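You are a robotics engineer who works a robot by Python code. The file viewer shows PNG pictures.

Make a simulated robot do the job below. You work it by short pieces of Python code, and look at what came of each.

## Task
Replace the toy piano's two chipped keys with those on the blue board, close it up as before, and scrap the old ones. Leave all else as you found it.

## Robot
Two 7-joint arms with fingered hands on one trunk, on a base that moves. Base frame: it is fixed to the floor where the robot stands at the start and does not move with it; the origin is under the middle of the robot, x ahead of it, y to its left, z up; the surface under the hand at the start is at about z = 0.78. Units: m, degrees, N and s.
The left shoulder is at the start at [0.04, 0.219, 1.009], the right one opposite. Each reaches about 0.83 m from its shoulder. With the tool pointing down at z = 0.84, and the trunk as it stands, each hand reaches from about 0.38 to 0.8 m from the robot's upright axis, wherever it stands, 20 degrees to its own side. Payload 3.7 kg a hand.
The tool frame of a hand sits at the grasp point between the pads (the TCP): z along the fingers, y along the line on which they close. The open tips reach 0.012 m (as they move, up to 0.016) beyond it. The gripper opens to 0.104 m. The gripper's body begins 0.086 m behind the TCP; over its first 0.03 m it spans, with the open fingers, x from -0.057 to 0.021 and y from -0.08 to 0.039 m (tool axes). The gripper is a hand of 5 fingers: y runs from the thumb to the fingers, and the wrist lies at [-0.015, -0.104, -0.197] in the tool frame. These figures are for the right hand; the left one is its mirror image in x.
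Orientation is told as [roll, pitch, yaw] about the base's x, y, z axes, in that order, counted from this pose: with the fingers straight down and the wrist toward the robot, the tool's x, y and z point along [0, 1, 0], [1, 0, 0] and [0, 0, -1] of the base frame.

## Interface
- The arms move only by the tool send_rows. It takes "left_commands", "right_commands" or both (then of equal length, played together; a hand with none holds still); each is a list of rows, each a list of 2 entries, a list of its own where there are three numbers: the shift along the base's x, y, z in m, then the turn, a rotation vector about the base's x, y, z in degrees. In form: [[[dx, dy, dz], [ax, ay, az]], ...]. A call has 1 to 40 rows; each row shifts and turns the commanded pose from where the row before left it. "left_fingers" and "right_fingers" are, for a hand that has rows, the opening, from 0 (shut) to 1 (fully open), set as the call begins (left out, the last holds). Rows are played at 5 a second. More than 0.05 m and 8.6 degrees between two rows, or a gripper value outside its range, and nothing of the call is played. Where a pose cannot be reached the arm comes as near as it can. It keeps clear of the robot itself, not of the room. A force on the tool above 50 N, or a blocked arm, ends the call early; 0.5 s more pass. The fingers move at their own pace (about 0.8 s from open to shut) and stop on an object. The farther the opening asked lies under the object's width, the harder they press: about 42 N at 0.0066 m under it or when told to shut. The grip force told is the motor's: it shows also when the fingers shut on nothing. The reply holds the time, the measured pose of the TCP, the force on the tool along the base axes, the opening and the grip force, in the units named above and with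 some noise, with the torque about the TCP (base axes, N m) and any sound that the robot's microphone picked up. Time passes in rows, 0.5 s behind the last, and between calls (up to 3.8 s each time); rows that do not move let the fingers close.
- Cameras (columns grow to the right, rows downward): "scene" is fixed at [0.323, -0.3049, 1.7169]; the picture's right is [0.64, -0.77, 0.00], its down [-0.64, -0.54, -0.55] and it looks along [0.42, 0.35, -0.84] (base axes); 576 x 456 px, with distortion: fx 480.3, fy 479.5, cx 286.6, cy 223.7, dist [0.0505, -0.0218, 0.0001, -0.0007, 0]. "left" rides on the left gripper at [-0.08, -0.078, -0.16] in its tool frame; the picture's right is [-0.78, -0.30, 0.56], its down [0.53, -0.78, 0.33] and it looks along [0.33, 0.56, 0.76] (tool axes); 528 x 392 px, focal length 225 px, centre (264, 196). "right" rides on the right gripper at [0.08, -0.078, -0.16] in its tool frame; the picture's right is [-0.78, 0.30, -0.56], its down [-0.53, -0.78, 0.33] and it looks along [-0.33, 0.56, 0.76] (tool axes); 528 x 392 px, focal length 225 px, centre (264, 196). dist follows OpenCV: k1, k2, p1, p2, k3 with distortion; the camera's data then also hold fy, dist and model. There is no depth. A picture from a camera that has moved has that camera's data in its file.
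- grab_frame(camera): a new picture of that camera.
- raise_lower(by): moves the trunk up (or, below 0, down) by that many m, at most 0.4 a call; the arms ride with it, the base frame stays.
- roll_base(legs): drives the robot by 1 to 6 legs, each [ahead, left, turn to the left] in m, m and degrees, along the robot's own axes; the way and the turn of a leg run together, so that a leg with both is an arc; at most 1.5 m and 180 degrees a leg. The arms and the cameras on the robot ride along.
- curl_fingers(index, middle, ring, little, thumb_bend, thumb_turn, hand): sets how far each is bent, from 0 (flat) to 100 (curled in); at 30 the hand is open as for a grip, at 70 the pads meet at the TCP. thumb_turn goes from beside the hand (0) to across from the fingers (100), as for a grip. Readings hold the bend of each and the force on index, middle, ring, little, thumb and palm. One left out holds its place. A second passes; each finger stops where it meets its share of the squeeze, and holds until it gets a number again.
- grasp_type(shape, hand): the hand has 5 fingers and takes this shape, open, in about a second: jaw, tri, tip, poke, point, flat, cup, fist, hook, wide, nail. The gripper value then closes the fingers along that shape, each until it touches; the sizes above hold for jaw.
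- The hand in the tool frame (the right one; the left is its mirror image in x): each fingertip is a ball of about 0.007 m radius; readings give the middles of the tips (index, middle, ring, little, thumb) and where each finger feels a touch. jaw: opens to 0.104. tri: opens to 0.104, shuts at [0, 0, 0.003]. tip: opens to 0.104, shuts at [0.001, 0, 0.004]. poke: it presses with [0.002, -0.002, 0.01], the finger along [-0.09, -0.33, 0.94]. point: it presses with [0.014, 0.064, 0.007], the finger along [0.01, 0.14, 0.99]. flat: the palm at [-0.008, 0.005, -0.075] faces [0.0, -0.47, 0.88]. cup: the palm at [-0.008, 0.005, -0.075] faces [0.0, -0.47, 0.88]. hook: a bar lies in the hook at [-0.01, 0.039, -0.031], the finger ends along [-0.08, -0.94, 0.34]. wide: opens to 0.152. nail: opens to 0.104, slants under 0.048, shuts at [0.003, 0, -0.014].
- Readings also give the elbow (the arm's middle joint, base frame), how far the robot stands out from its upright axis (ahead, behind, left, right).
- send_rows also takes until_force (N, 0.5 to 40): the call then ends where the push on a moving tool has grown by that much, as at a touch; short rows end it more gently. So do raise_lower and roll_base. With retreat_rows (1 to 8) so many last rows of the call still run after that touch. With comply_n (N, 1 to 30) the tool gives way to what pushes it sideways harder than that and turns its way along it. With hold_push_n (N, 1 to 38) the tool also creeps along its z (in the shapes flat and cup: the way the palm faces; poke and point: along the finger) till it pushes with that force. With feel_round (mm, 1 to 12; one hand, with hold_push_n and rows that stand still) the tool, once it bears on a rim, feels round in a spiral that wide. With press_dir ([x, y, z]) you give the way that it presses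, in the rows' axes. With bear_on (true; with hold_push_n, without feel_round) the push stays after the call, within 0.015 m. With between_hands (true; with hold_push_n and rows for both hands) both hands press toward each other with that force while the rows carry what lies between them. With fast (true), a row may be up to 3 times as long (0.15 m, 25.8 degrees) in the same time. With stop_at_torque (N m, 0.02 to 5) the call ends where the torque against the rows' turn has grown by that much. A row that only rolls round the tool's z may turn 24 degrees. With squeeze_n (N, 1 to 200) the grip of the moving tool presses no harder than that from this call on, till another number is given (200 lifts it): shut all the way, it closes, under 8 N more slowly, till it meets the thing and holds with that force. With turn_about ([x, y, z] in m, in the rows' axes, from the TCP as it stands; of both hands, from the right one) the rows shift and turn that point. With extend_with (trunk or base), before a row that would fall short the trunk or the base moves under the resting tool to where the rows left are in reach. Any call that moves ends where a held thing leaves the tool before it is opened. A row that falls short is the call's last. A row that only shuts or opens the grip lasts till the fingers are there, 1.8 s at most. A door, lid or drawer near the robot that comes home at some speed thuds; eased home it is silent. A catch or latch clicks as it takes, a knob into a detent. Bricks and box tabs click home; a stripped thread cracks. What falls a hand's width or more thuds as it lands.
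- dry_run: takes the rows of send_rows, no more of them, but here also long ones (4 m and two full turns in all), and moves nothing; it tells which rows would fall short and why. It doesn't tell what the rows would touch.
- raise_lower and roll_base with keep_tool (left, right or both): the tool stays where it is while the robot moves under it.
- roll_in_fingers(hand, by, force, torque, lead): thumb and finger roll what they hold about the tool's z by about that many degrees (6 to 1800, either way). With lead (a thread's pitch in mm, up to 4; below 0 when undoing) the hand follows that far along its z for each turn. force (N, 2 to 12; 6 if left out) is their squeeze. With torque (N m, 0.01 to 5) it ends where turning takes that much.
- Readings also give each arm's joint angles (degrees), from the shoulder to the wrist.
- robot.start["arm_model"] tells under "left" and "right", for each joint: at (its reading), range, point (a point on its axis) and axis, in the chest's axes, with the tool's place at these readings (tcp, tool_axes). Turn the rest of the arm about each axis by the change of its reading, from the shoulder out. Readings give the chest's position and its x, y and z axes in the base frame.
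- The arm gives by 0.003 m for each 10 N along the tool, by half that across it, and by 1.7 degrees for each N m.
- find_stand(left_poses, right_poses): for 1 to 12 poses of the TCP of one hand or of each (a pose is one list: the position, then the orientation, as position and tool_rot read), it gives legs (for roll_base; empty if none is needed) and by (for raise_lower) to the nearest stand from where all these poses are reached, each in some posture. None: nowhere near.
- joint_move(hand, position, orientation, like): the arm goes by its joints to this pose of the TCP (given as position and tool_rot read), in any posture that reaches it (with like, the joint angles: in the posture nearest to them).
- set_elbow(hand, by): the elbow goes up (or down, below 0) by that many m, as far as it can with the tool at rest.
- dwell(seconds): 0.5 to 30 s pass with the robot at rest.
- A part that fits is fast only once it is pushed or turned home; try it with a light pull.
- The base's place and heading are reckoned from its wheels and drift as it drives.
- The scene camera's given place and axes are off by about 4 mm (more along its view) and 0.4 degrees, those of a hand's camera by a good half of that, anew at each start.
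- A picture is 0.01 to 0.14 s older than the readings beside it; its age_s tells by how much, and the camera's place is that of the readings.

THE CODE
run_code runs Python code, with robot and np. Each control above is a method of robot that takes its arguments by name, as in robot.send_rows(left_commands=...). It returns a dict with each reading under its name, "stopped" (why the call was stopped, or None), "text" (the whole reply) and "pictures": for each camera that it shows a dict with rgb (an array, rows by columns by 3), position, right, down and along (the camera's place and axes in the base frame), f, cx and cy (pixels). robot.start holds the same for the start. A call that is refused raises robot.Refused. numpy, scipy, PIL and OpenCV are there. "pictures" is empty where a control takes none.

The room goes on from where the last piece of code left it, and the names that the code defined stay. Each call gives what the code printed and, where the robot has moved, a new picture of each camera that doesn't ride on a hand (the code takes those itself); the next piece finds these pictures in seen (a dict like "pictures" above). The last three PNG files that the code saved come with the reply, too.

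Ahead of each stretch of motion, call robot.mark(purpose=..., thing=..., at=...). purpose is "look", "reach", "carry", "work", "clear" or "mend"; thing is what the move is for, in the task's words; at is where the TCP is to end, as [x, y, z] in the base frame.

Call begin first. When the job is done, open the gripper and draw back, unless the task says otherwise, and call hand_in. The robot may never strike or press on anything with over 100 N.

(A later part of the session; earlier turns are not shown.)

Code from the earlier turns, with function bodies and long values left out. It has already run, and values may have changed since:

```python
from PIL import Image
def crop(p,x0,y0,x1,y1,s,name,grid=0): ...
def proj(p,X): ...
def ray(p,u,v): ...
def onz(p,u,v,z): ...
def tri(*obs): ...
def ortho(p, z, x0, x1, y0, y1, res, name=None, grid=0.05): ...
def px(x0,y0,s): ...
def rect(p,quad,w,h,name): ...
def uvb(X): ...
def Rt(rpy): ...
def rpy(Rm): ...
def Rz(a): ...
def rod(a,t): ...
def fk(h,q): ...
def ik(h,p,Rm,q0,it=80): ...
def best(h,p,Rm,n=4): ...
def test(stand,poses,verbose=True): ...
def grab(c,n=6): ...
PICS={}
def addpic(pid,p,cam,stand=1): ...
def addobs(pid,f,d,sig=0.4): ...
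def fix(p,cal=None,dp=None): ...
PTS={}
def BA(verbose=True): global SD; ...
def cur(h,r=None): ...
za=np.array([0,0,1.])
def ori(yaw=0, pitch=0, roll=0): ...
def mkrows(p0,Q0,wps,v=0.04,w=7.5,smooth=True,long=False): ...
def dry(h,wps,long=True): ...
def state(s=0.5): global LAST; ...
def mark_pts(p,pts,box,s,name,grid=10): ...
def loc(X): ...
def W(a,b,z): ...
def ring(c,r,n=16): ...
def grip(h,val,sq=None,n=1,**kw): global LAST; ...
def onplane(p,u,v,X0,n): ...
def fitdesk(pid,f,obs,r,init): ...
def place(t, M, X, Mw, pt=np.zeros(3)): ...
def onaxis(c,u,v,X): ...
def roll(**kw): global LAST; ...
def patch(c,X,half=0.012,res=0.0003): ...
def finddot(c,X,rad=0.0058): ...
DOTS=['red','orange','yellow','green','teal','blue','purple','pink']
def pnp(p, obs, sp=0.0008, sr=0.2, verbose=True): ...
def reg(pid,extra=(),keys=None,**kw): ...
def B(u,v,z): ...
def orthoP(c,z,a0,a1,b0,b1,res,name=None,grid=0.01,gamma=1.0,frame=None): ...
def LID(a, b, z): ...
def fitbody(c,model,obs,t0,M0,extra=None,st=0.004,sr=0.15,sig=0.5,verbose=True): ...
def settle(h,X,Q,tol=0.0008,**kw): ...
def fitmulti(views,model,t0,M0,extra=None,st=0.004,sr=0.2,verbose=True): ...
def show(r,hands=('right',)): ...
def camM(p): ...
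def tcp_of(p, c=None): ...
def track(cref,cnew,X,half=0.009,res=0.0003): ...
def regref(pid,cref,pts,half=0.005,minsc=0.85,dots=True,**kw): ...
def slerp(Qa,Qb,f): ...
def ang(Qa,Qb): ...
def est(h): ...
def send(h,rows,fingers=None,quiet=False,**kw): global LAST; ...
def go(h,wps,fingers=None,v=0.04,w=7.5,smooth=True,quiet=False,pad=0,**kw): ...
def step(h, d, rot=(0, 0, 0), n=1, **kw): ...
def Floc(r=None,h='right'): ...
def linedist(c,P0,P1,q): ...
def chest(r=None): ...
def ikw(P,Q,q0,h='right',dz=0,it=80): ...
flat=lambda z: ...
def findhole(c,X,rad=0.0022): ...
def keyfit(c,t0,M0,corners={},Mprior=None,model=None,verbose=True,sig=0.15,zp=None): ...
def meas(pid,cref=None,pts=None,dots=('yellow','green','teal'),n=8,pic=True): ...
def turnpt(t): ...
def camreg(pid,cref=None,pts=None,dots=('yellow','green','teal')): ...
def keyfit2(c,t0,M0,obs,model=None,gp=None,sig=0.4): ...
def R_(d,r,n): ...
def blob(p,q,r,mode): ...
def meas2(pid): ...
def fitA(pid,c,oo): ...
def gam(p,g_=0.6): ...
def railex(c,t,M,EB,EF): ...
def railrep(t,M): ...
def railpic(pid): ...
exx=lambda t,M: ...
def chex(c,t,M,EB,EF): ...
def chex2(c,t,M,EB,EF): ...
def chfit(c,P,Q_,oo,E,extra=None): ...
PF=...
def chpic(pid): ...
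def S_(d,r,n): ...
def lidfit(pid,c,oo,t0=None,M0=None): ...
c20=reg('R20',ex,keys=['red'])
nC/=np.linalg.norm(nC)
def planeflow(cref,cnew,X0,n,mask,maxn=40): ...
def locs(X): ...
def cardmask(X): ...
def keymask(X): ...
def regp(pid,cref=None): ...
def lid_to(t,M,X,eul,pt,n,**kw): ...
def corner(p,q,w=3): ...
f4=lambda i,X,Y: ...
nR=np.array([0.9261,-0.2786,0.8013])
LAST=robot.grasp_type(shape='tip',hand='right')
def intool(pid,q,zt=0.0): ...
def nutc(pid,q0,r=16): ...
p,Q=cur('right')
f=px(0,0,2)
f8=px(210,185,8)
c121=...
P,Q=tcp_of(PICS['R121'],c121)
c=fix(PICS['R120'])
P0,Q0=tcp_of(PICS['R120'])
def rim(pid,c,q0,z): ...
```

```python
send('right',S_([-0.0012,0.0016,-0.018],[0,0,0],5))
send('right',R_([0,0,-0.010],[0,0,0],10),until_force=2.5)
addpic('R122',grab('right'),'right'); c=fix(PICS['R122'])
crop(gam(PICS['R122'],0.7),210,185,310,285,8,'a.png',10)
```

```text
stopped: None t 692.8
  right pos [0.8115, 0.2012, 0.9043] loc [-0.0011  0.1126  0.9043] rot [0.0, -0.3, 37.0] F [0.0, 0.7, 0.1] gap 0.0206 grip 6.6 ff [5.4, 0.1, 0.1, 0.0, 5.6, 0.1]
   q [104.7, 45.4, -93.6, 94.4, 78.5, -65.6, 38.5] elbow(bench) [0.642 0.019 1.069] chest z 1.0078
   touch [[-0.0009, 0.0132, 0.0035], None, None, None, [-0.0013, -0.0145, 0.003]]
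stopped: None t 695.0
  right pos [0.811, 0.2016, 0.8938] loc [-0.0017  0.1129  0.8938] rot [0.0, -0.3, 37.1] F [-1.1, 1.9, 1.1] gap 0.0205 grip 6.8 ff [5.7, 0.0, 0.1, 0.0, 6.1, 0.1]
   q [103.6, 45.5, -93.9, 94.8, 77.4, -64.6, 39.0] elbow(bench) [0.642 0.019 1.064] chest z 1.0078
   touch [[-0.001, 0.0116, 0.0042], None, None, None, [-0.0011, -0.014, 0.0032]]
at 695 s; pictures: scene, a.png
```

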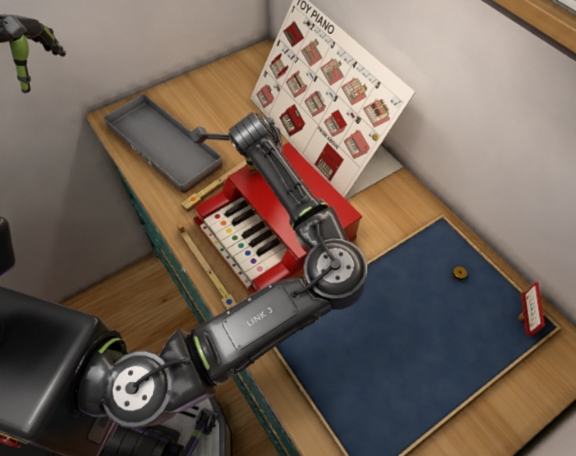

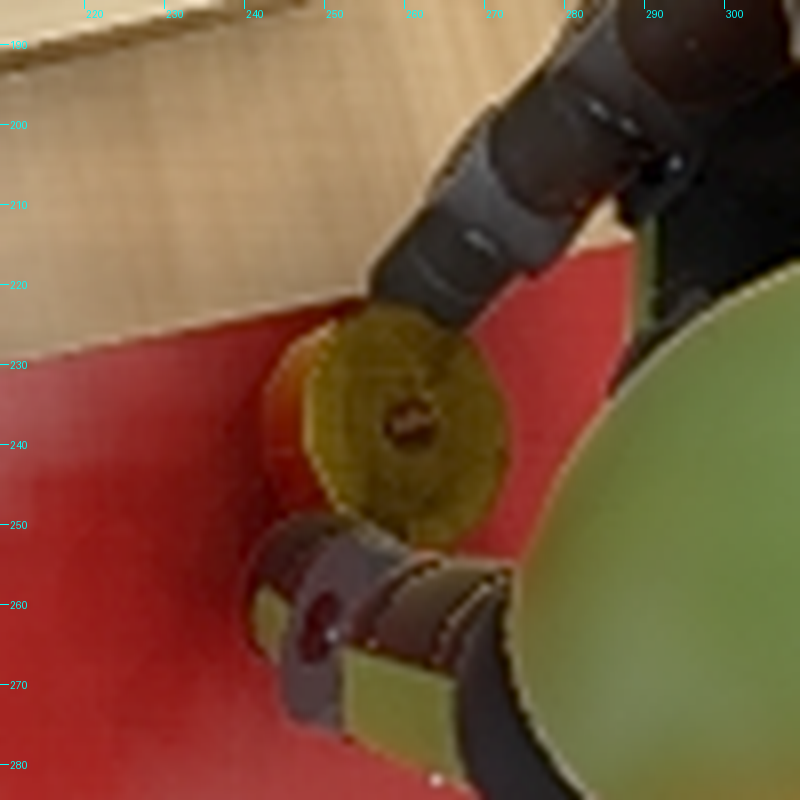

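```python
robot.mark(purpose='work',thing='left lid nut',at=[float(x) for x in W(0,0.1124,0.8895)])
send('right',R_([-0.0004,0.0005,-0.0015],[0,0,0],3)+[[[0,0,0],[0,0,0]]]*2,until_force=2.5); print(Floc())
```

```text
stopped: None t 696.3
  right pos [0.8109, 0.2017, 0.8934] loc [-0.0018  0.113   0.8934] rot [0.1, -0.4, 37.0] F [-0.87, 0.65, 1.76] gap 0.0206 grip 7.2 ff [6.4, 0.0, 0.0, 0.1, 6.2, 0.0]
   q [103.5, 45.5, -93.9, 94.9, 77.3, -64.6, 39.2] elbow(bench) [0.641 0.021 1.065] chest z 1.0078
   touch [[-0.0007, 0.013, 0.0038], None, None, None, [-0.0005, -0.0132, 0.0031]]
[-0.99  0.44  1.76]
at 696 s; pictures: scene
```

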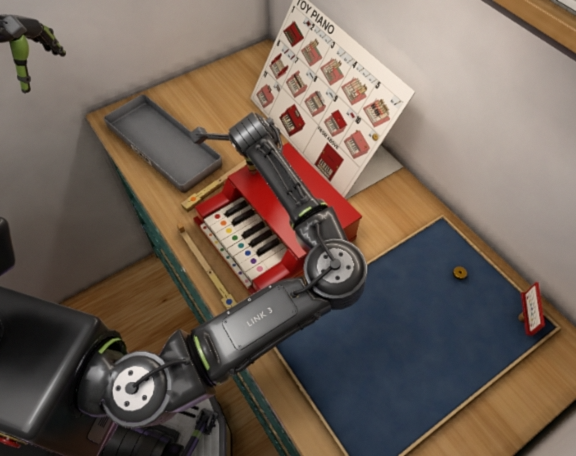

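```python
roll(by=600,lead=1.0,force=6,torque=0.12)
print(LAST['text'][:1500])
addpic('R123',grab('right'),'right')
crop(gam(PICS['R123'],0.7),210,185,310,285,8,'a.png',10)
```

```text
stopped: None t 726.5
  right pos [0.8117, 0.2016, 0.8906] loc [-0.001   0.113   0.8906] rot [0.0, -0.3, 36.9] F [-0.8, -0.5, 0.2] gap 0.0261 grip 0.1 ff [0.0, 0.1, 0.0, 0.0, 0.0, 0.0]
   q [103.3, 45.5, -94.0, 95.0, 77.1, -64.5, 39.3] elbow(bench) [0.641 0.02  1.061] chest z 1.0078
   extra {'fingers rolled': 603.0, 'strokes': 15}
   tips [[0.0065, 0.0197, 0.004], [-0.008, -0.0034, -0.0509], [-0.0252, -0.0058, -0.0592], [-0.0358, -0.0073, -0.0656], [-0.0081, -0.0213, 0.0033]]
clock: 726.5
left_position: [0.6174, 0.5897, 1.0563]
left_tool_rot: [-0.2, 0.1, 22.5]
left_contact_force: [0.9, 0.4, -0.5]
left_torque: [-0.02, 0.02, 0.04]
left_finger_gap: 0.1037
left_gripper_force: 0.1
left_shape: jaw
left_bend: [30.0, 30.0, 30.0, 30.0, 30.0, 97.0]
left_finger forces: [0.1, 0.0, 0.0, 0.1, 0.0, 0.0]
left_fingertips: [[-0.0062, 0.0579, 0.0027], [0.0107, 0.0587, 0.0045], [0.0278, 0.06, 0.0], [0.0429, 0.0572, -0.0187], [0.0, -0.0586, 0.0018]]
left_joint angles: [100.6, 42.7, -56.9, 87.0, 69.7, -102.6, 36.4]
left_elbow: [0.3067, 0.6457, 1.0657]
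right_position: [0.8117, 0.2016, 0.8906]
right_tool_rot: [0.0, -0.3, 36.9]
right_contact_force: [-0.8, -0.5, 0.2]
right_torque: [-0.02, 0.02, 0.03]
right_finger_gap: 0.0261
right_gripper_force: 0.1
right_shape: tip
right_bend: [60.0, 95.0, 97.0, 99.0, 63.0, 100.0]
right_finger forces: [0.0, 0.1, 0.0, 0.0, 0.0, 0.0]
right_fingertips: [[0.0065, 0.0197, 0.004], [-0.008, -0.0034, -0.0509], [-0.0252, -0.0058, -0.0592], [-0.0358, -0.0073, -0.0656], [-0.0081, -0.0213, 0.0033]]
right_joint angles: [103.3, 45.5, -94.0, 95.0, 77.1, -64.5, 39.3]
right_elbow: [0.6249, -0.1464, 1.0612]
trunk travel left (down, up): [-0.246, 0.226]
robot x, y, heading: [0.2124, 0.1512, 22.7]
stands out: [0.621, 0.42, 0.5, 0.5]
chest position: [0.2124, 0.1496, 1.0078]
chest axes: [[0.9239, 0.3827, -0.002], [-0.3827, 0.9239, -0.0001], [0.0018, 0.0009, 1.0]]
fingers rolled: 603.0
strokes: 15
at 727 s; pictures: scene, a.png
```

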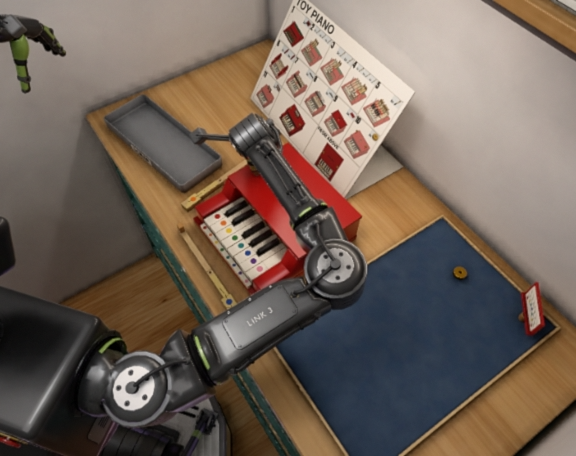

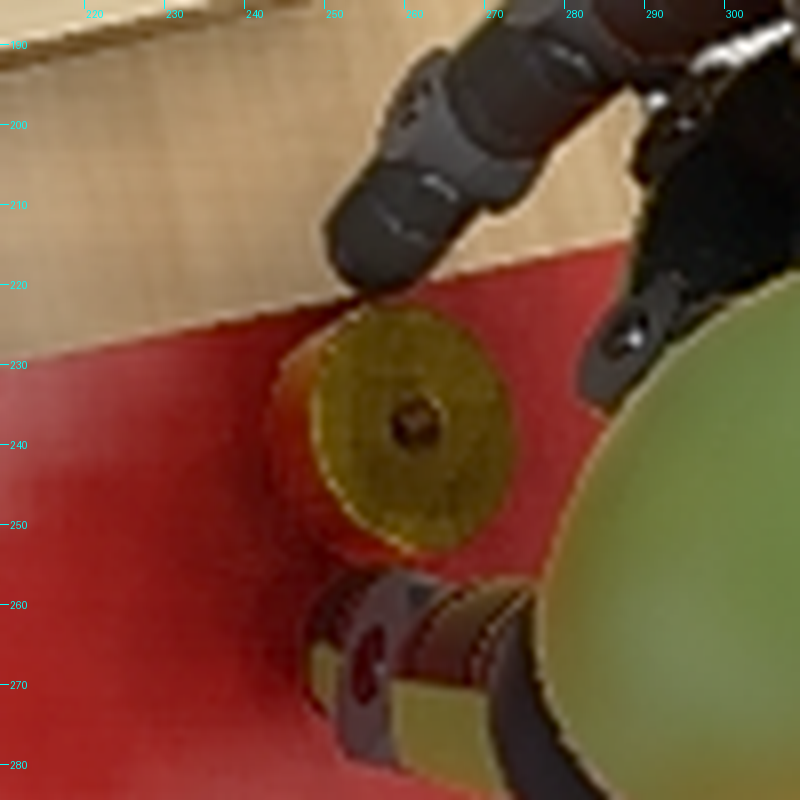

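```python
def nutz(pid,c,q,b):
    X0=W(0,b,0); d=ray(c,*q); o=c['position']
    s=np.linalg.lstsq(np.stack([d,-za],1),X0-o,rcond=None)[0]; X=o+s[0]*d
    return round(float(s[1]),4),np.round((X-X0)[:2]*1e3,1)
def trackreg(pid,cref,pts,keys=('red','orange','sred')):
    c0=fix(PICS[pid]); ex=[]
    for X in pts:
        q,sc=track(cref,c0,X,0.007)
        if q is not None and sc>0.8: ex.append((X,q,0.3))
    ex+=planeflow(cref,c0,W(0,0,0.875),za,lambda X:np.zeros(X.shape[:2],bool))
    return reg(pid,ex,keys=list(keys))
RP=[PTS['lidFL'],PTS['post'],B(0.673,0.475,0.799)]
c122=trackreg('R122',c121,RP); c123=trackreg('R123',c121,RP)
print(nutz('R122',c122,f8(409,423),0.1124),nutz('R123',c123,f8(415,423),0.1124),loc(tcp_of(PICS['R122'],c122)[0]),loc(tcp_of(PICS['R123'],c123)[0]))
crop(PICS['R123'],0,0,528,392,2,'a.png')
```

```text
pnp n=4 dpos [-0.4  0.1  0.7] drot [-0.21 -0.03  0.06] err [1.4 0.8 0.1 0.1]
pnp n=3 dpos [-0.6 -0.7 -0.3] drot [-0.05 -0.11 -0.14] err [0.1 0.1 0.1]
(0.8937, array([-0. , -0.1])) (0.8917, array([0.1, 0.5])) [-0.0017  0.1112  0.8948] [-0.0016  0.112   0.8914]
at 727 s; pictures: a.png
```

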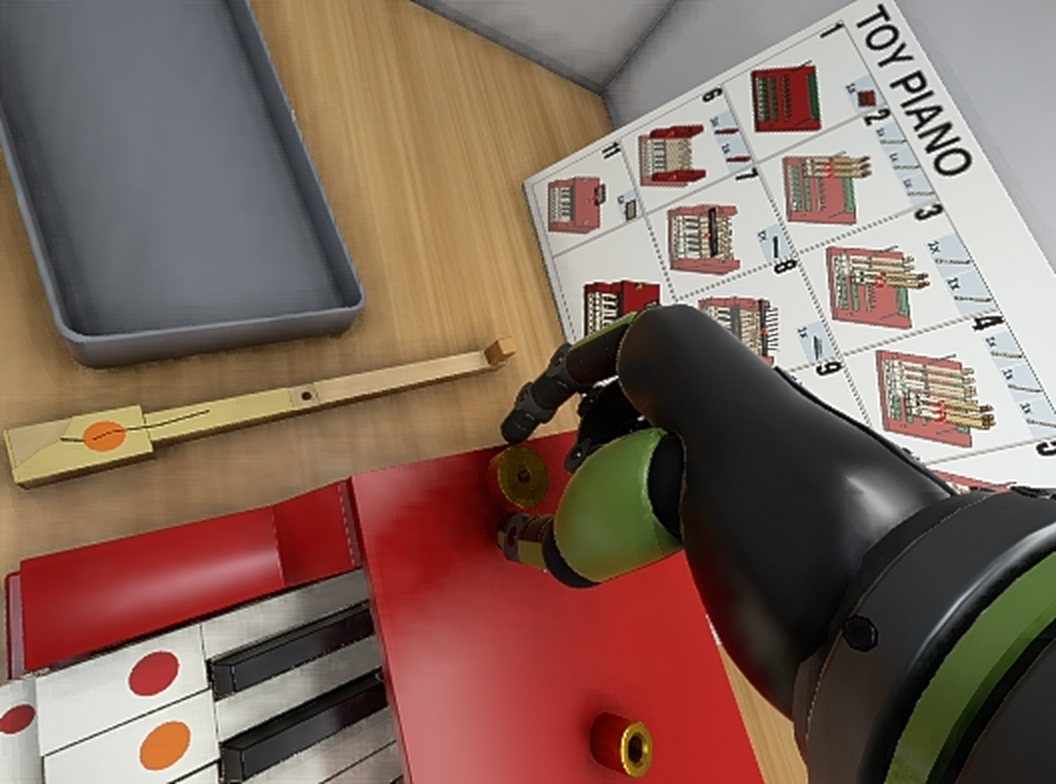

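```python
roll(by=1200,lead=0.4,force=6,torque=0.12)
print(LAST['text'][-400:])
addpic('R124',grab('right'),'right')
crop(gam(PICS['R124'],0.7),210,185,310,285,8,'a.png',10)
```

```text
stopped: the twist at the wrist rose to the torque asked for t 784.8
  right pos [0.8114, 0.2033, 0.8882] loc [-0.0017  0.1146  0.8882] rot [0.7, -0.3, 2.1] F [0.01, 0.14, 1.1] gap 0.03 grip 0.1 ff [0.3, 0.1, 0.0, 0.0, 0.6, 0.0]
   q [103.9, 37.4, -95.0, 95.6, 64.8, -84.4, 79.6] elbow(bench) [0.643 0.065 1.07 ] chest z 1.0078
   touch [[0.0052, 0.0227, 0.0116], None, None, None, [0.0005, -0.0252, 0.0121]]
   extra {'fingers rolled': 819.0, 'strokes': 22}
   tips [[0.0017, 0.0228, 0.0046], [-0.0094, -0.0024, -0.0577], [-0.0252, -0.004, -0.0667], [-0.0366, -0.0067, -0.0695], [-0.0017, -0.0211, 0.0032]]
 79.6]
right_elbow: [0.6376, -0.1035, 1.0697]
trunk travel left (down, up): [-0.246, 0.226]
robot x, y, heading: [0.2124, 0.1512, 22.7]
stands out: [0.624, 0.42, 0.501, 0.463]
chest position: [0.2123, 0.1497, 1.0078]
chest axes: [[0.9239, 0.3826, -0.002], [-0.3826, 0.9239, -0.0003], [0.0017, 0.001, 1.0]]
fingers rolled: 819.0
strokes: 22
stopped: the twist at the wrist rose to the torque asked for
at 785 s; pictures: scene, a.png
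```

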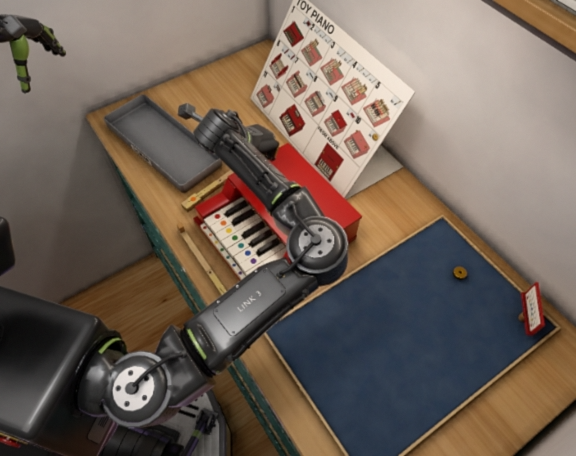

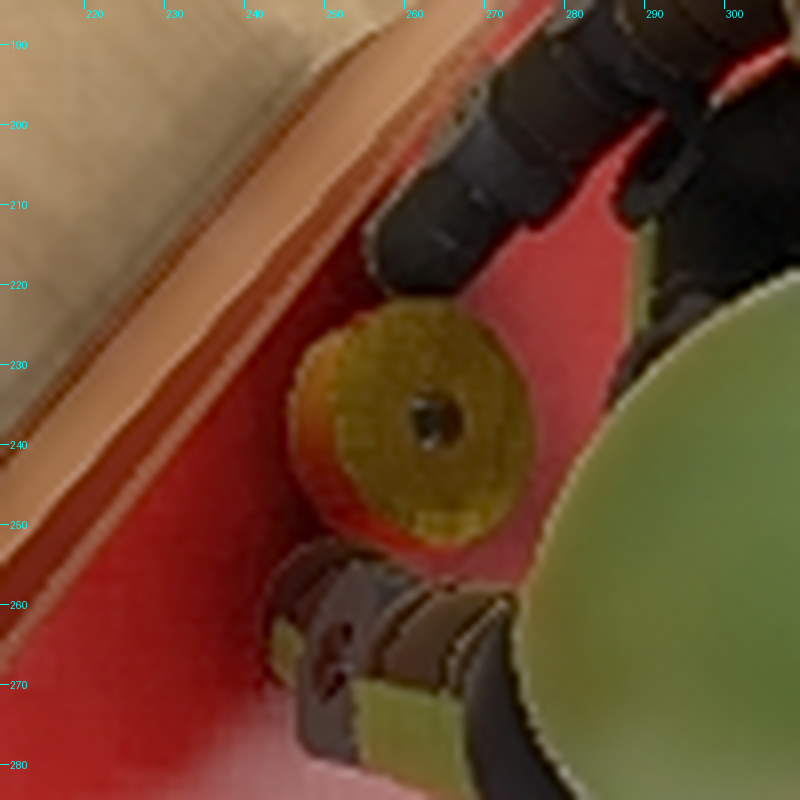

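```python
crop(PICS['R124'],0,0,528,392,2,'a.png'); crop(PICS['R16'],0,0,528,392,2,'b.png')
addpic('S124',grab('scene'),'scene'); cs=fix(PICS['S124']); mark_pts(cs,[PTS[k] for k in ['lidFL','lidFR','lidBL','lidBR','baseFR','baseFL']+DOTS],(190,120,390,310),5,'c.png')
```

```text
at 785 s; pictures: a.png, b.png, c.png
```

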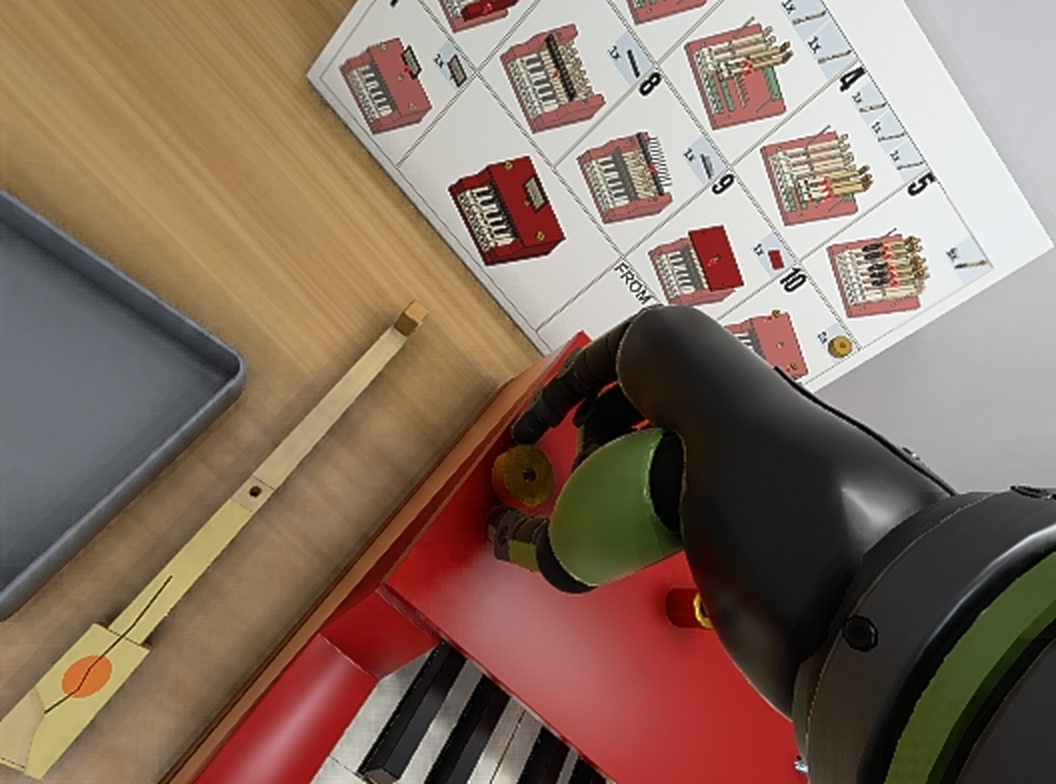

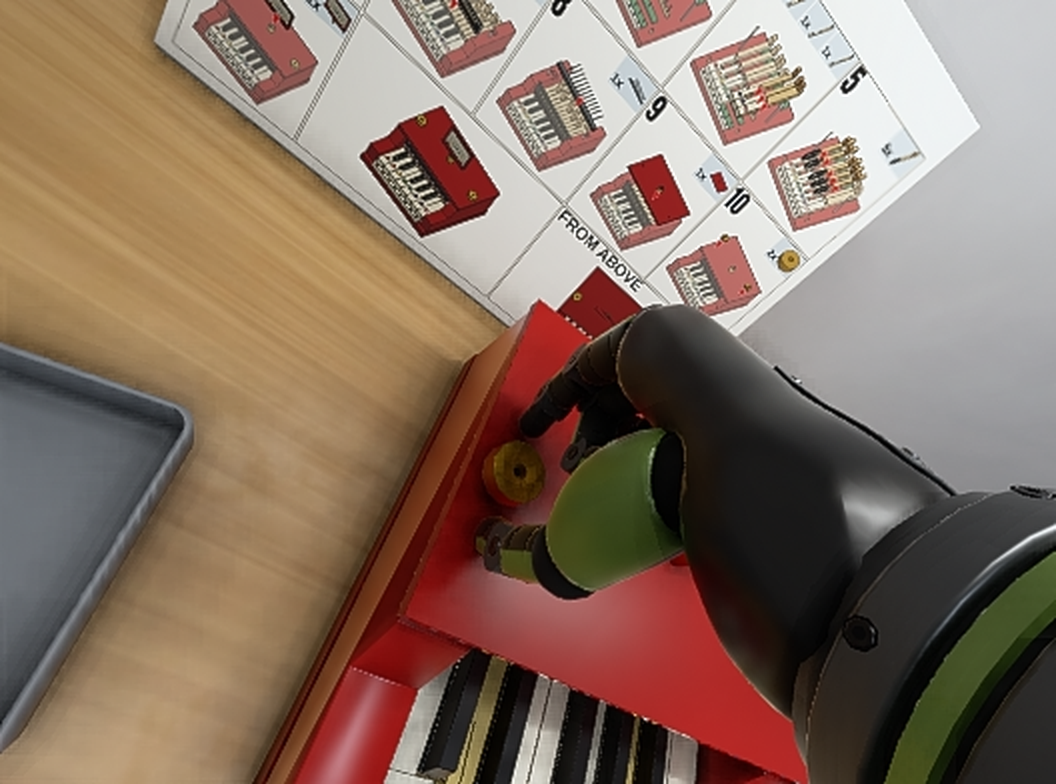

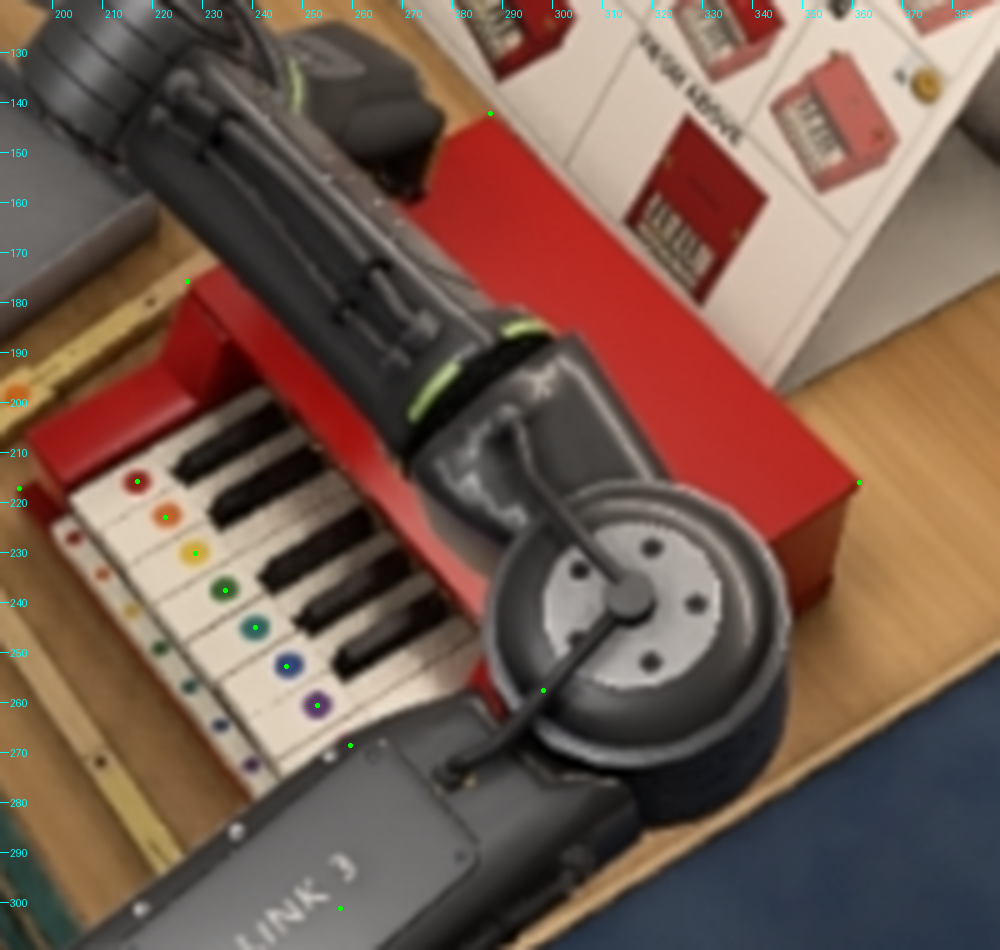

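```python
c16=reg('R16',[(PTS['lidFL'],f(408,618),0.5),(PTS['lidBL'],f(540,300),0.5),(PTS['cardBL'],f(156,39),1.0)]+planeflow(c20,fix(PICS['R16']),PTS['cardBL'],nC,cardmask,30),keys=['Odot'])
c124=reg('R124',[(PTS['lidFL'],f(387,584),0.5),(PTS['lidBL'],f(583,331),0.5),(PTS['cardBL'],f(307,73),1.0)]+planeflow(c20,fix(PICS['R124']),PTS['cardBL'],nC,cardmask,30),keys=['Odot'])
print(nutz('R16',c16,f4(6,998,604),0.1124),nutz('R124',c124,f8(436,420),0.1124))
a=orthoP(gam(c16,0.6),0.8893,-0.025,0.025,0.087,0.137,0.0001,grid=0.005); b=orthoP(gam(c124,0.6),0.8893,-0.025,0.025,0.087,0.137,0.0001,grid=0.005)
im=Image.new('RGB',(1010,505)); im.paste(a,(0,0)); im.paste(b,(505,0)); im.save('a.png')
```

```text
pnp n=25 dpos [ 1.2 -0.4 -0.8] drot [-0.18  0.3   0.1 ] err [1.  0.  1.8 0.2 0.2 0.1 0.2 0.2 0.2 0.2 0.1 0.1 0.2 0.2 0.1 0.6 0.2 0.2 0.1 0.2 0.1 0.4 0.4 0.2 0.1]
pnp n=19 dpos [ 0.5  0.8 -0.7] drot [-0.18  0.15 -0.01] err [0.6 0.5 1.5 0.2 0.3 0.2 0.1 0.3 0.1 0.  0.2 0.6 0.1 0.1 0.1 0.1 0.2 0.2 0.1]
(0.8878, array([0.6, 0.4])) (0.8894, array([0.3, 0.3]))
at 785 s; pictures: a.png
```

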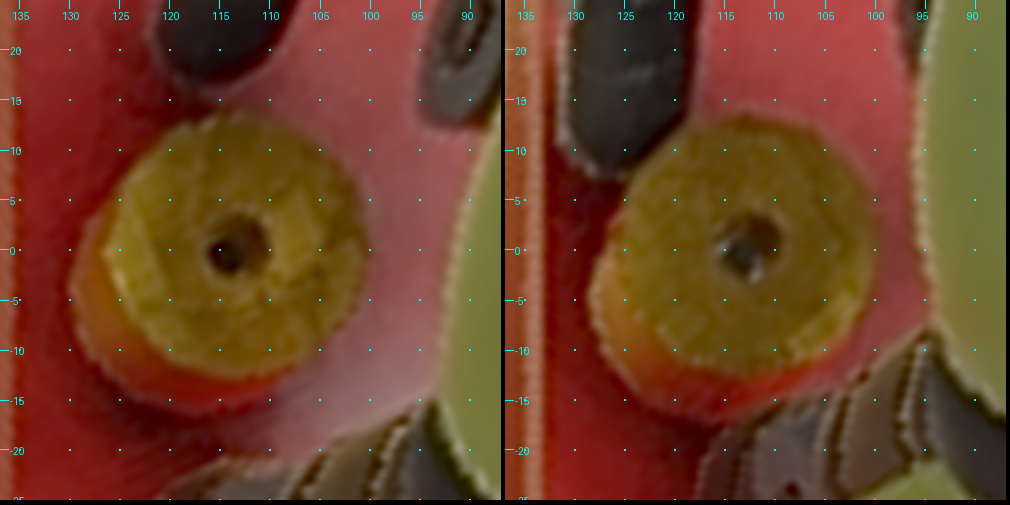

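```python
p,Q=cur('right')
robot.mark(purpose='clear',thing='left lid nut',at=[float(x) for x in p+[0,0,0.03]])
go('right',[(p+[0,0,0.03],Q)],fingers=0.40,v=0.015,smooth=False)
robot.mark(purpose='reach',thing='right lid nut',at=[float(x) for x in nR])
go('right',[(W(0.02,0.05,0.94),ori(15)),(W(0.13,-0.20,0.93),ori(10)),(nR+[-0.004,0.012,0.075],ori(10)),(nR+[0,0.001,0.028],ori(10),0.025)],v=0.045,pad=1)
addpic('R125',grab('right'),'right'); addpic('S125',grab('scene'),'scene')
c=fix(PICS['R125']); orthoP(gam(c,0.7),0.8013,0.19,0.24,-0.355,-0.305,0.0001,'a.png',grid=0.005); print(loc(tcp_of(PICS['R125'])[0]))
cs=fix(PICS['S125']); mark_pts(cs,[PTS[k] for k in ('lidFL','lidFR','lidBL','lidBR','nutL')],(190,120,390,310),5,'b.png')
```

```text
stopped: None t 785.7
  right pos [0.8102, 0.2039, 0.9143] loc [-0.003   0.1149  0.9143] rot [0.7, -0.3, 1.9] F [-0.8, 0.4, -1.1] gap 0.0426 grip 0.1 ff [0.0, 0.0, 0.1, 0.1, 0.0, 0.1]
   q [105.9, 36.9, -93.3, 94.2, 66.8, -86.5, 77.6] elbow(bench) [0.639 0.068 1.08 ] chest z 1.0078
stopped: None t 789.9
  right pos [0.9263, -0.2759, 0.8264] loc [ 0.2165 -0.3272  0.8264] rot [0.2, 0.1, -2.8] F [-0.9, 0.3, 0.7] gap 0.0428 grip 0.0 ff [0.1, 0.0, 0.0, 0.1, 0.0, 0.0]
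   q [91.3, 78.2, -89.4, 60.3, 83.9, -55.3, 9.0] elbow(bench) [ 0.583 -0.142  1.016] chest z 1.0128
[ 0.2146 -0.3272  0.8274]
at 790 s; pictures: scene, a.png, b.png
```

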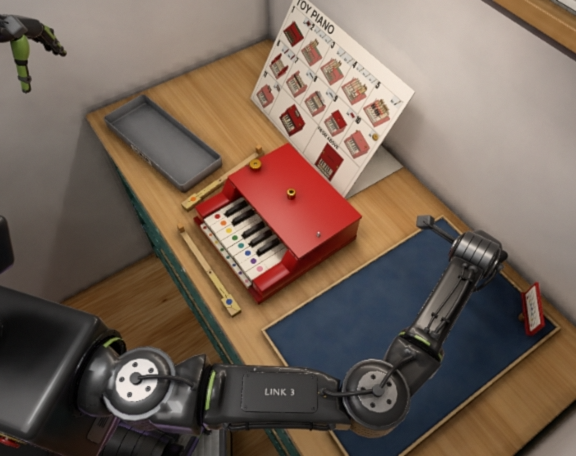

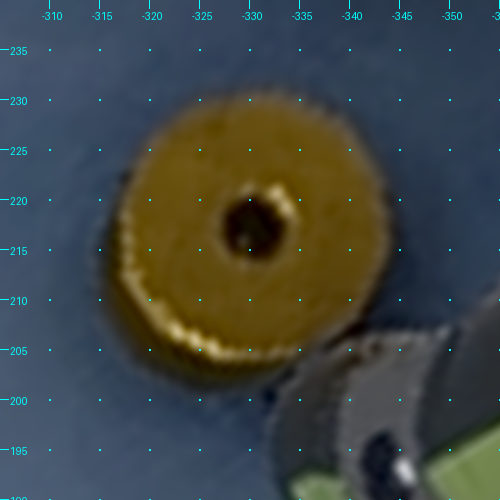

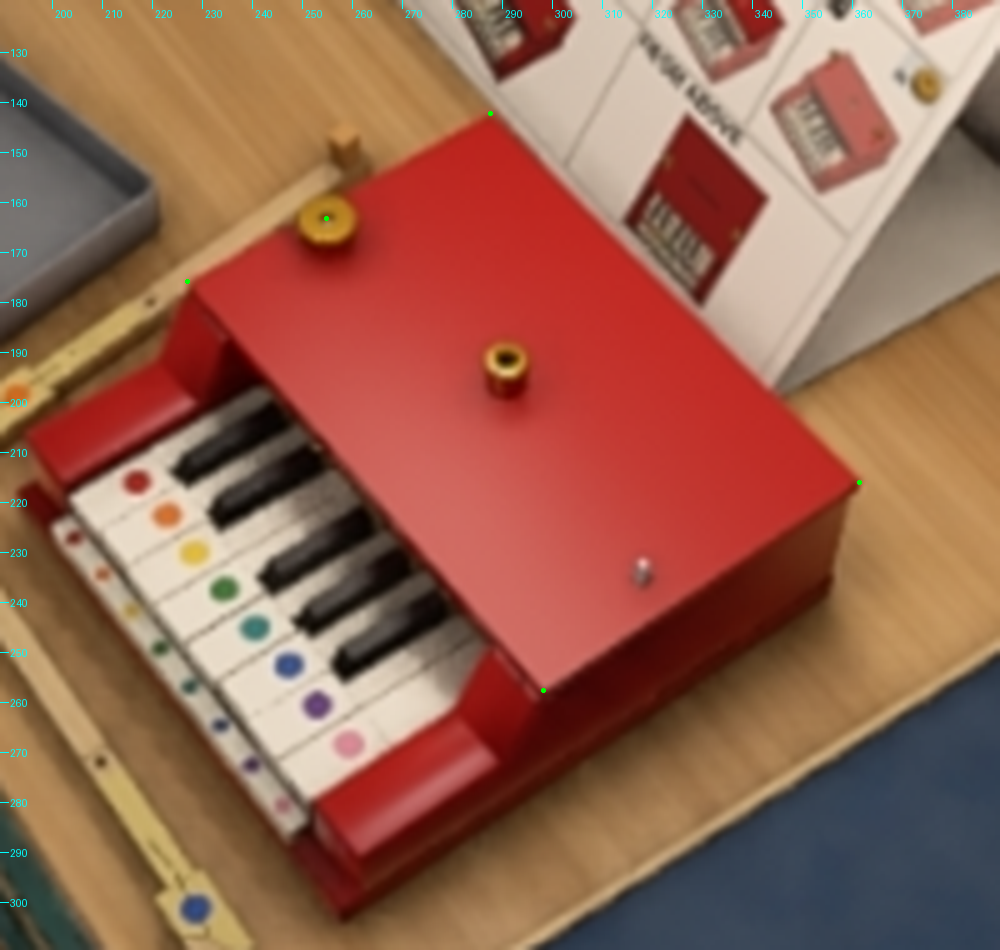

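```python
go('right',[(W(0.2176,-0.3295,0.812),ori(10),0.008),(W(0.2176,-0.3295,0.802),ori(10),0.008)],pad=1)
grip('right',0,sq=7)
tch=LAST['right_touch']
if tch[0] and tch[4] and 0.018<LAST['right_finger_gap']<0.025:
    p,Q=cur('right')
    robot.mark(purpose='carry',thing='right lid nut',at=[float(x) for x in W(0,-0.1124,0.895)])
    go('right',[(p+[0,0,0.03],Q,0.02),(W(0.12,-0.24,0.92),ori(25)),(W(0.012,-0.125,0.935),ori(45)),(W(-0.001,-0.1124,0.922),ori(45),0.012)],v=0.04,pad=2)
    addpic('R126',grab('right'),'right'); c=fix(PICS['R126'])
    mark_pts(gam(c,0.7),[PF['stRt'],W(0,-0.1124,0.875)],(210,185,310,285),8,'a.png'); crop(PICS['R126'],0,0,528,392,2,'b.png')
```

```text
stopped: None t 791.2
  right pos [0.9285, -0.2768, 0.7997] loc [ 0.2189 -0.3276  0.7997] rot [0.2, 0.1, -2.8] F [-0.7, 0.5, 1.0] gap 0.0423 grip 0.1 ff [0.8, 0.0, 0.1, 0.0, 0.0, 0.0]
   q [87.6, 77.8, -89.9, 59.3, 85.6, -51.2, 8.7] elbow(bench) [ 0.585 -0.142  1.011] chest z 1.0128
   touch [[0.003, 0.0303, 0.0123], None, None, None, None]
stopped: None t 792.9
  right pos [0.9282, -0.2767, 0.7997] loc [ 0.2186 -0.3276  0.7997] rot [0.2, 0.0, -2.8] F [0.76, -0.13, 2.1] gap 0.0216 grip 3.0 ff [7.3, 0.0, 0.0, 0.0, 4.6, 0.0]
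   q [87.6, 77.8, -89.9, 59.4, 85.5, -51.1, 8.9] elbow(bench) [ 0.586 -0.142  1.011] chest z 1.0128
   touch [[-0.0006, 0.0134, 0.0076], None, None, None, [-0.0014, -0.0141, 0.0025]]
   tips [[0.0002, 0.0165, 0.0036], [-0.0074, -0.0042, -0.0518], [-0.0248, -0.0066, -0.0605], [-0.036, -0.0083, -0.0661], [-0.0008, -0.0192, 0.0031]]
stopped: None t 796.1
  right pos [0.7599, -0.0184, 0.9198] loc [-0.0028 -0.113   0.9198] rot [-0.4, 0.0, 32.1] F [-0.31, 0.22, -0.31] gap 0.02 grip 3.4 ff [2.6, 0.1, 0.1, 0.0, 2.3, 0.0]
   q [94.7, 82.8, -75.3, 114.8, 84.0, -73.3, 23.5] elbow(bench) [ 0.567 -0.162  1.028] chest z 1.0175
   touch [[-0.0017, 0.0116, 0.0045], None, None, None, [-0.0026, -0.013, 0.003]]
at 796 s; pictures: scene, a.png, b.png
```

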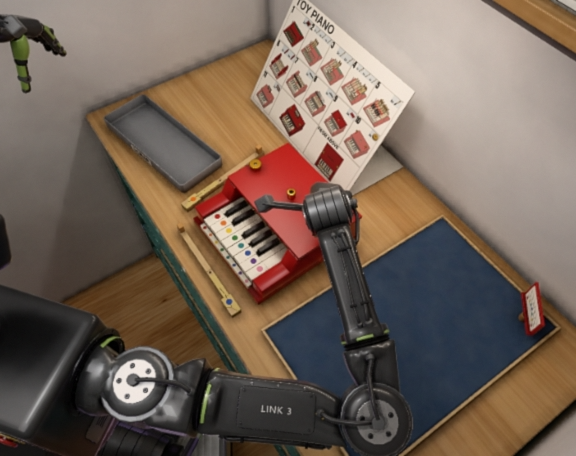

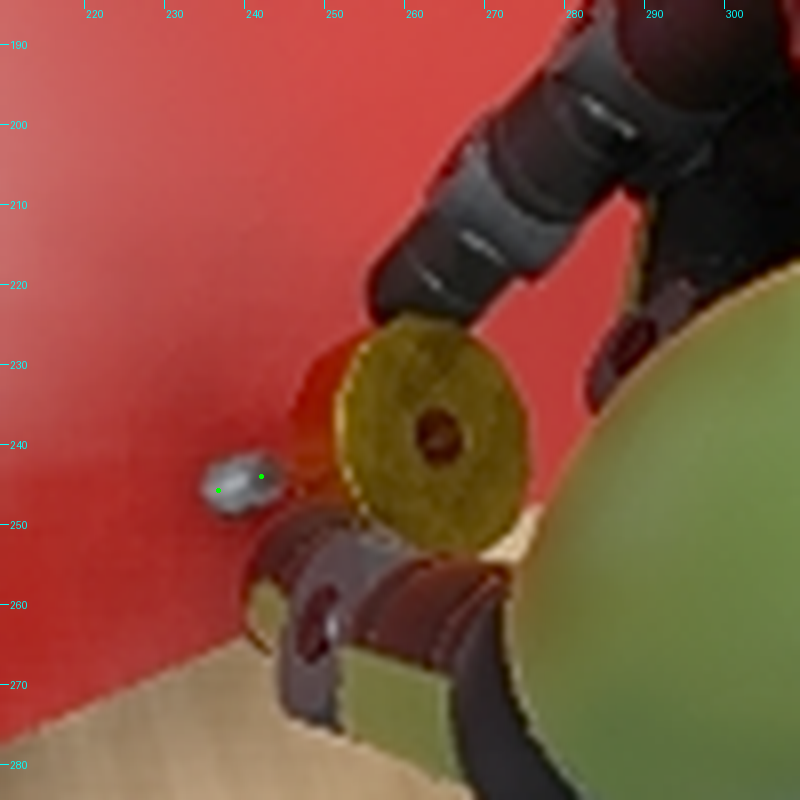

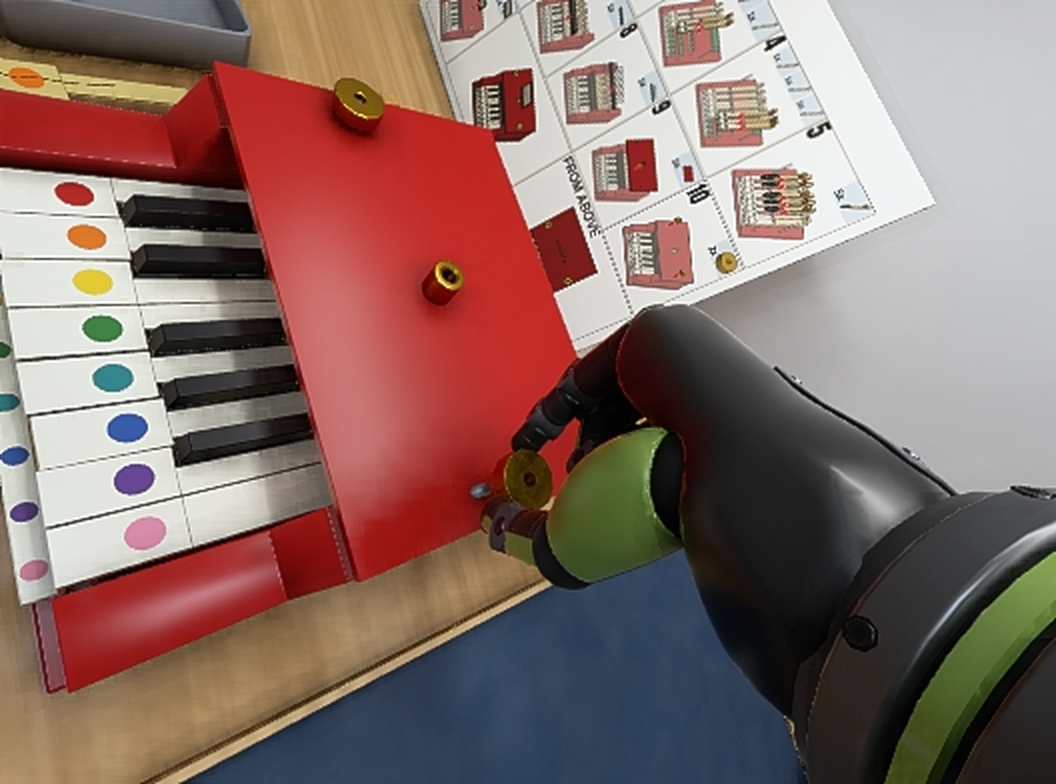

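```python
c126=reg('R126',[(PTS['lidFL'],f(216,62),0.5),(PTS['lidFR'],f(358,581),0.5),(PTS['lidBL'],f(489,130),0.5),(PTS['post'],f(449,275),0.5),(PF['stRt'],f8(265,473),0.3)],keys=['red','yellow','green','teal','purple','pink'])
P,Q=tcp_of(PICS['R126'],c126); print('cam tcp',loc(P),rpy(Q))
print('left nut',nutz('R126',c126,f(365,97),0.1124))
ims=[]
for k,cc,dz in (('R120',fix(PICS['R120']),-0.001),('R121',c121,-0.001),('R126',c126,0.001)):
    Pk,Qk=tcp_of(PICS[k],cc)
    im=orthoP(gam(cc,0.6),dz,-0.022,0.022,-0.022,0.022,0.0001,grid=0.005,frame=(Pk,Qk[:,1],Qk[:,0],-Qk[:,2])); ims.append(im)
im=Image.new('RGB',(1335,445))
for i,a in enumerate(ims): im.paste(a,(445*i,0))
im.save('a.png')
```

```text
pnp n=11 dpos [-0.6 -0.3 -0. ] drot [ 0.06  0.   -0.15] err [0.2 0.2 0.3 0.4 0.2 0.2 1.  0.5 0.2 0.6 0.3]
cam tcp [-0.0034 -0.1131  0.9215] [-0.4208  0.0912 32.2987]
left nut (0.8916, array([ 1.7, -1.5]))
at 796 s; pictures: a.png
```

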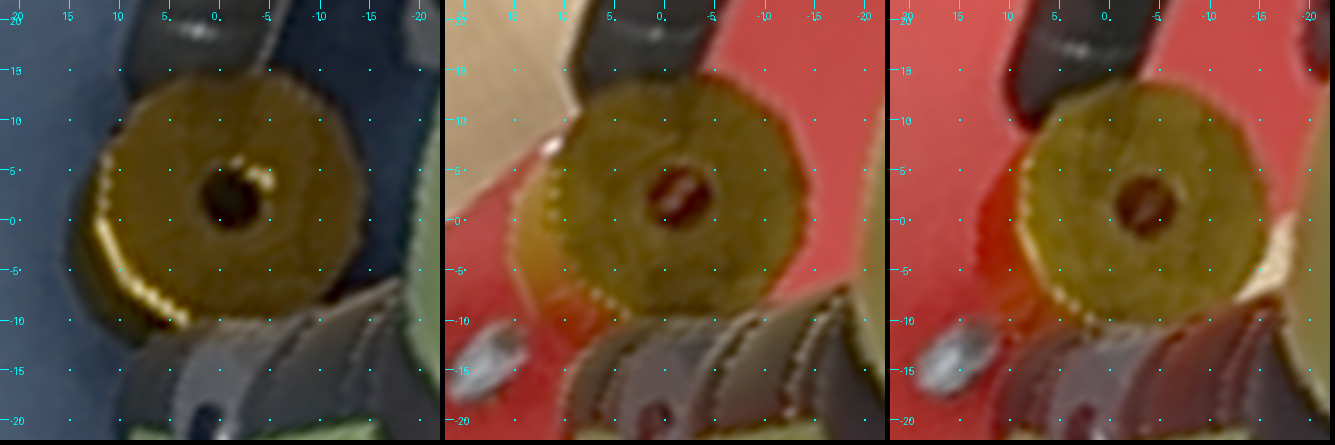

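```python
hb=loc(P+Q@[-0.0025,0.0016,0.013]); st=loc(onz(c126,*f8(265,473),0.886)); print(hb,st)
d=st-hb; d[2]=0
pm=cur('right')[0]; pe=est('right')[0]; print('cmd-meas',loc(pe)-loc(pm))
send('right',S_([d[0],d[1],-0.017],[0,0,0],5)+[[[0,0,0],[0,0,0]]])
send('right',R_([0,0,-0.011],[0,0,0],11),until_force=2.0); print(Floc())
addpic('R127',grab('right'),'right')
crop(gam(PICS['R127'],0.7),210,185,310,285,8,'a.png',10)
```

```text
[-0.0005 -0.1138  0.9085] [ 0.0003 -0.1125  0.886 ]
cmd-meas [0.0013 0.0004 0.0017]
stopped: None t 797.4
  right pos [0.7613, -0.0161, 0.9039] loc [-0.0019 -0.1104  0.9039] rot [-0.4, 0.0, 32.1] F [0.3, -0.6, -1.1] gap 0.02 grip 2.8 ff [2.6, 0.0, 0.0, 0.0, 2.4, 0.0]
   q [92.6, 83.3, -76.4, 115.3, 82.5, -70.5, 23.8] elbow(bench) [ 0.566 -0.165  1.026] chest z 1.0175
   touch [[-0.0027, 0.0124, 0.004], None, None, None, [-0.0027, -0.0128, 0.0033]]
stopped: stopped in row 7 (right hand): the force on the tool changed by as much as was asked; the commanded pose now lies on the row's line, as far along as the tool got t 799.3
  right pos [0.7618, -0.0154, 0.8991] loc [-0.0016 -0.1096  0.8991] rot [-0.4, 0.0, 32.1] F [0.3, 0.4, 1.0] gap 0.0199 grip 3.3 ff [2.4, 0.0, 0.0, 0.0, 2.2, 0.0]
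   q [91.9, 83.5, -76.6, 115.5, 82.0, -69.7, 24.0] elbow(bench) [ 0.564 -0.164  1.025] chest z 1.0175
   touch [[-0.0022, 0.0115, 0.0044], None, None, None, [-0.0023, -0.0133, 0.0036]]
[0.2  0.46 1.  ]
at 799 s; pictures: scene, a.png
```

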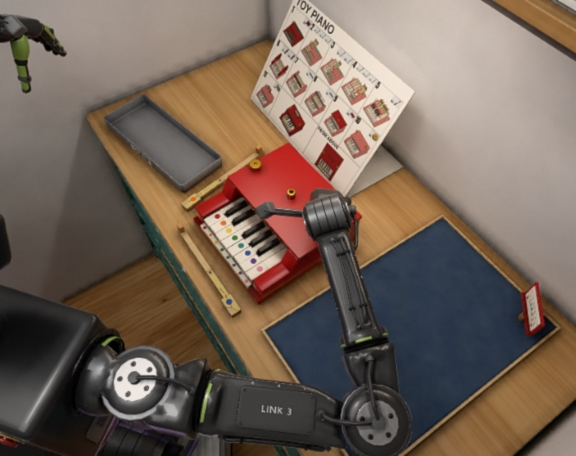

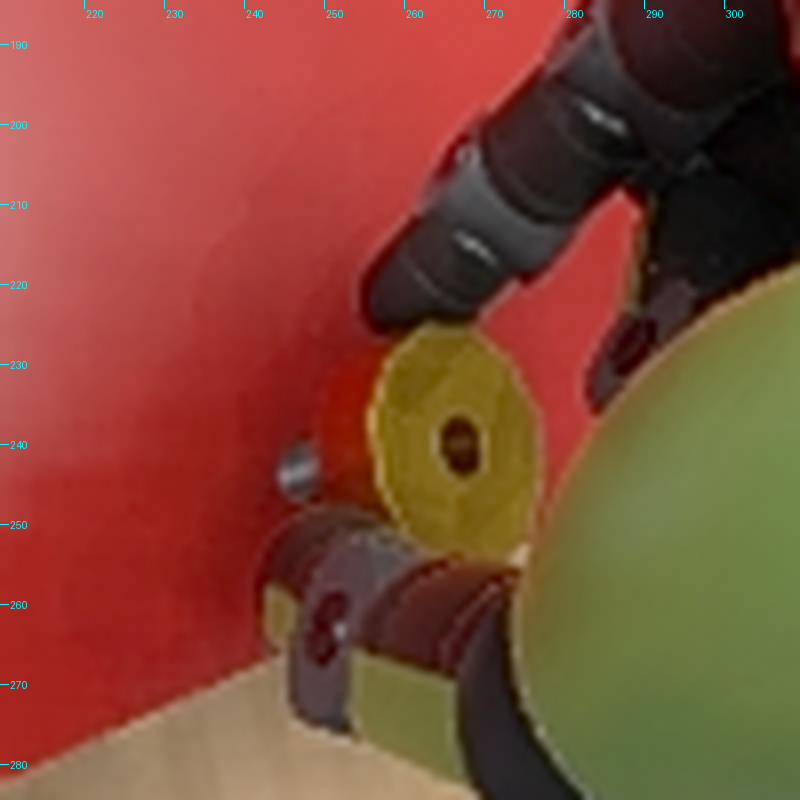

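```python
c127=regref('R127',c126,[PTS['lidFL'],PTS['lidFR'],PTS['lidBL'],PTS['post']],half=0.007,minsc=0.8)
P,Q=tcp_of(PICS['R127'],c127); print('cam tcp',loc(P),rpy(Q))
print('stud top in tool',(Q.T@(W(0.0003,-0.1125,0.886)-P)).round(4),'base px',proj(c127,W(0.0003,-0.1125,0.875)))
crop(gam(PICS['R127'],0.6),238,215,288,265,20,'a.png',5)
crop(gam(PICS['R126'],0.6),238,215,288,265,20,'b.png',5)
crop(gam(PICS['R126'],0.6),160,32,200,72,20,'c.png',5)
```

```text
pnp n=11 dpos [-0.9 -0.8  0.1] drot [-0.05  0.06 -0.16] err [0.5 1.4 0.5 0.5 0.5 2.2 0.2 0.2 0.1 1.9 0.4]
cam tcp [-0.0014 -0.112   0.9002] [-0.4754  0.0495 32.3785]
stud top in tool [-0.0015  0.0008  0.0142] base px [246.6382 243.7089]
at 799 s; pictures: a.png, b.png, c.png
```

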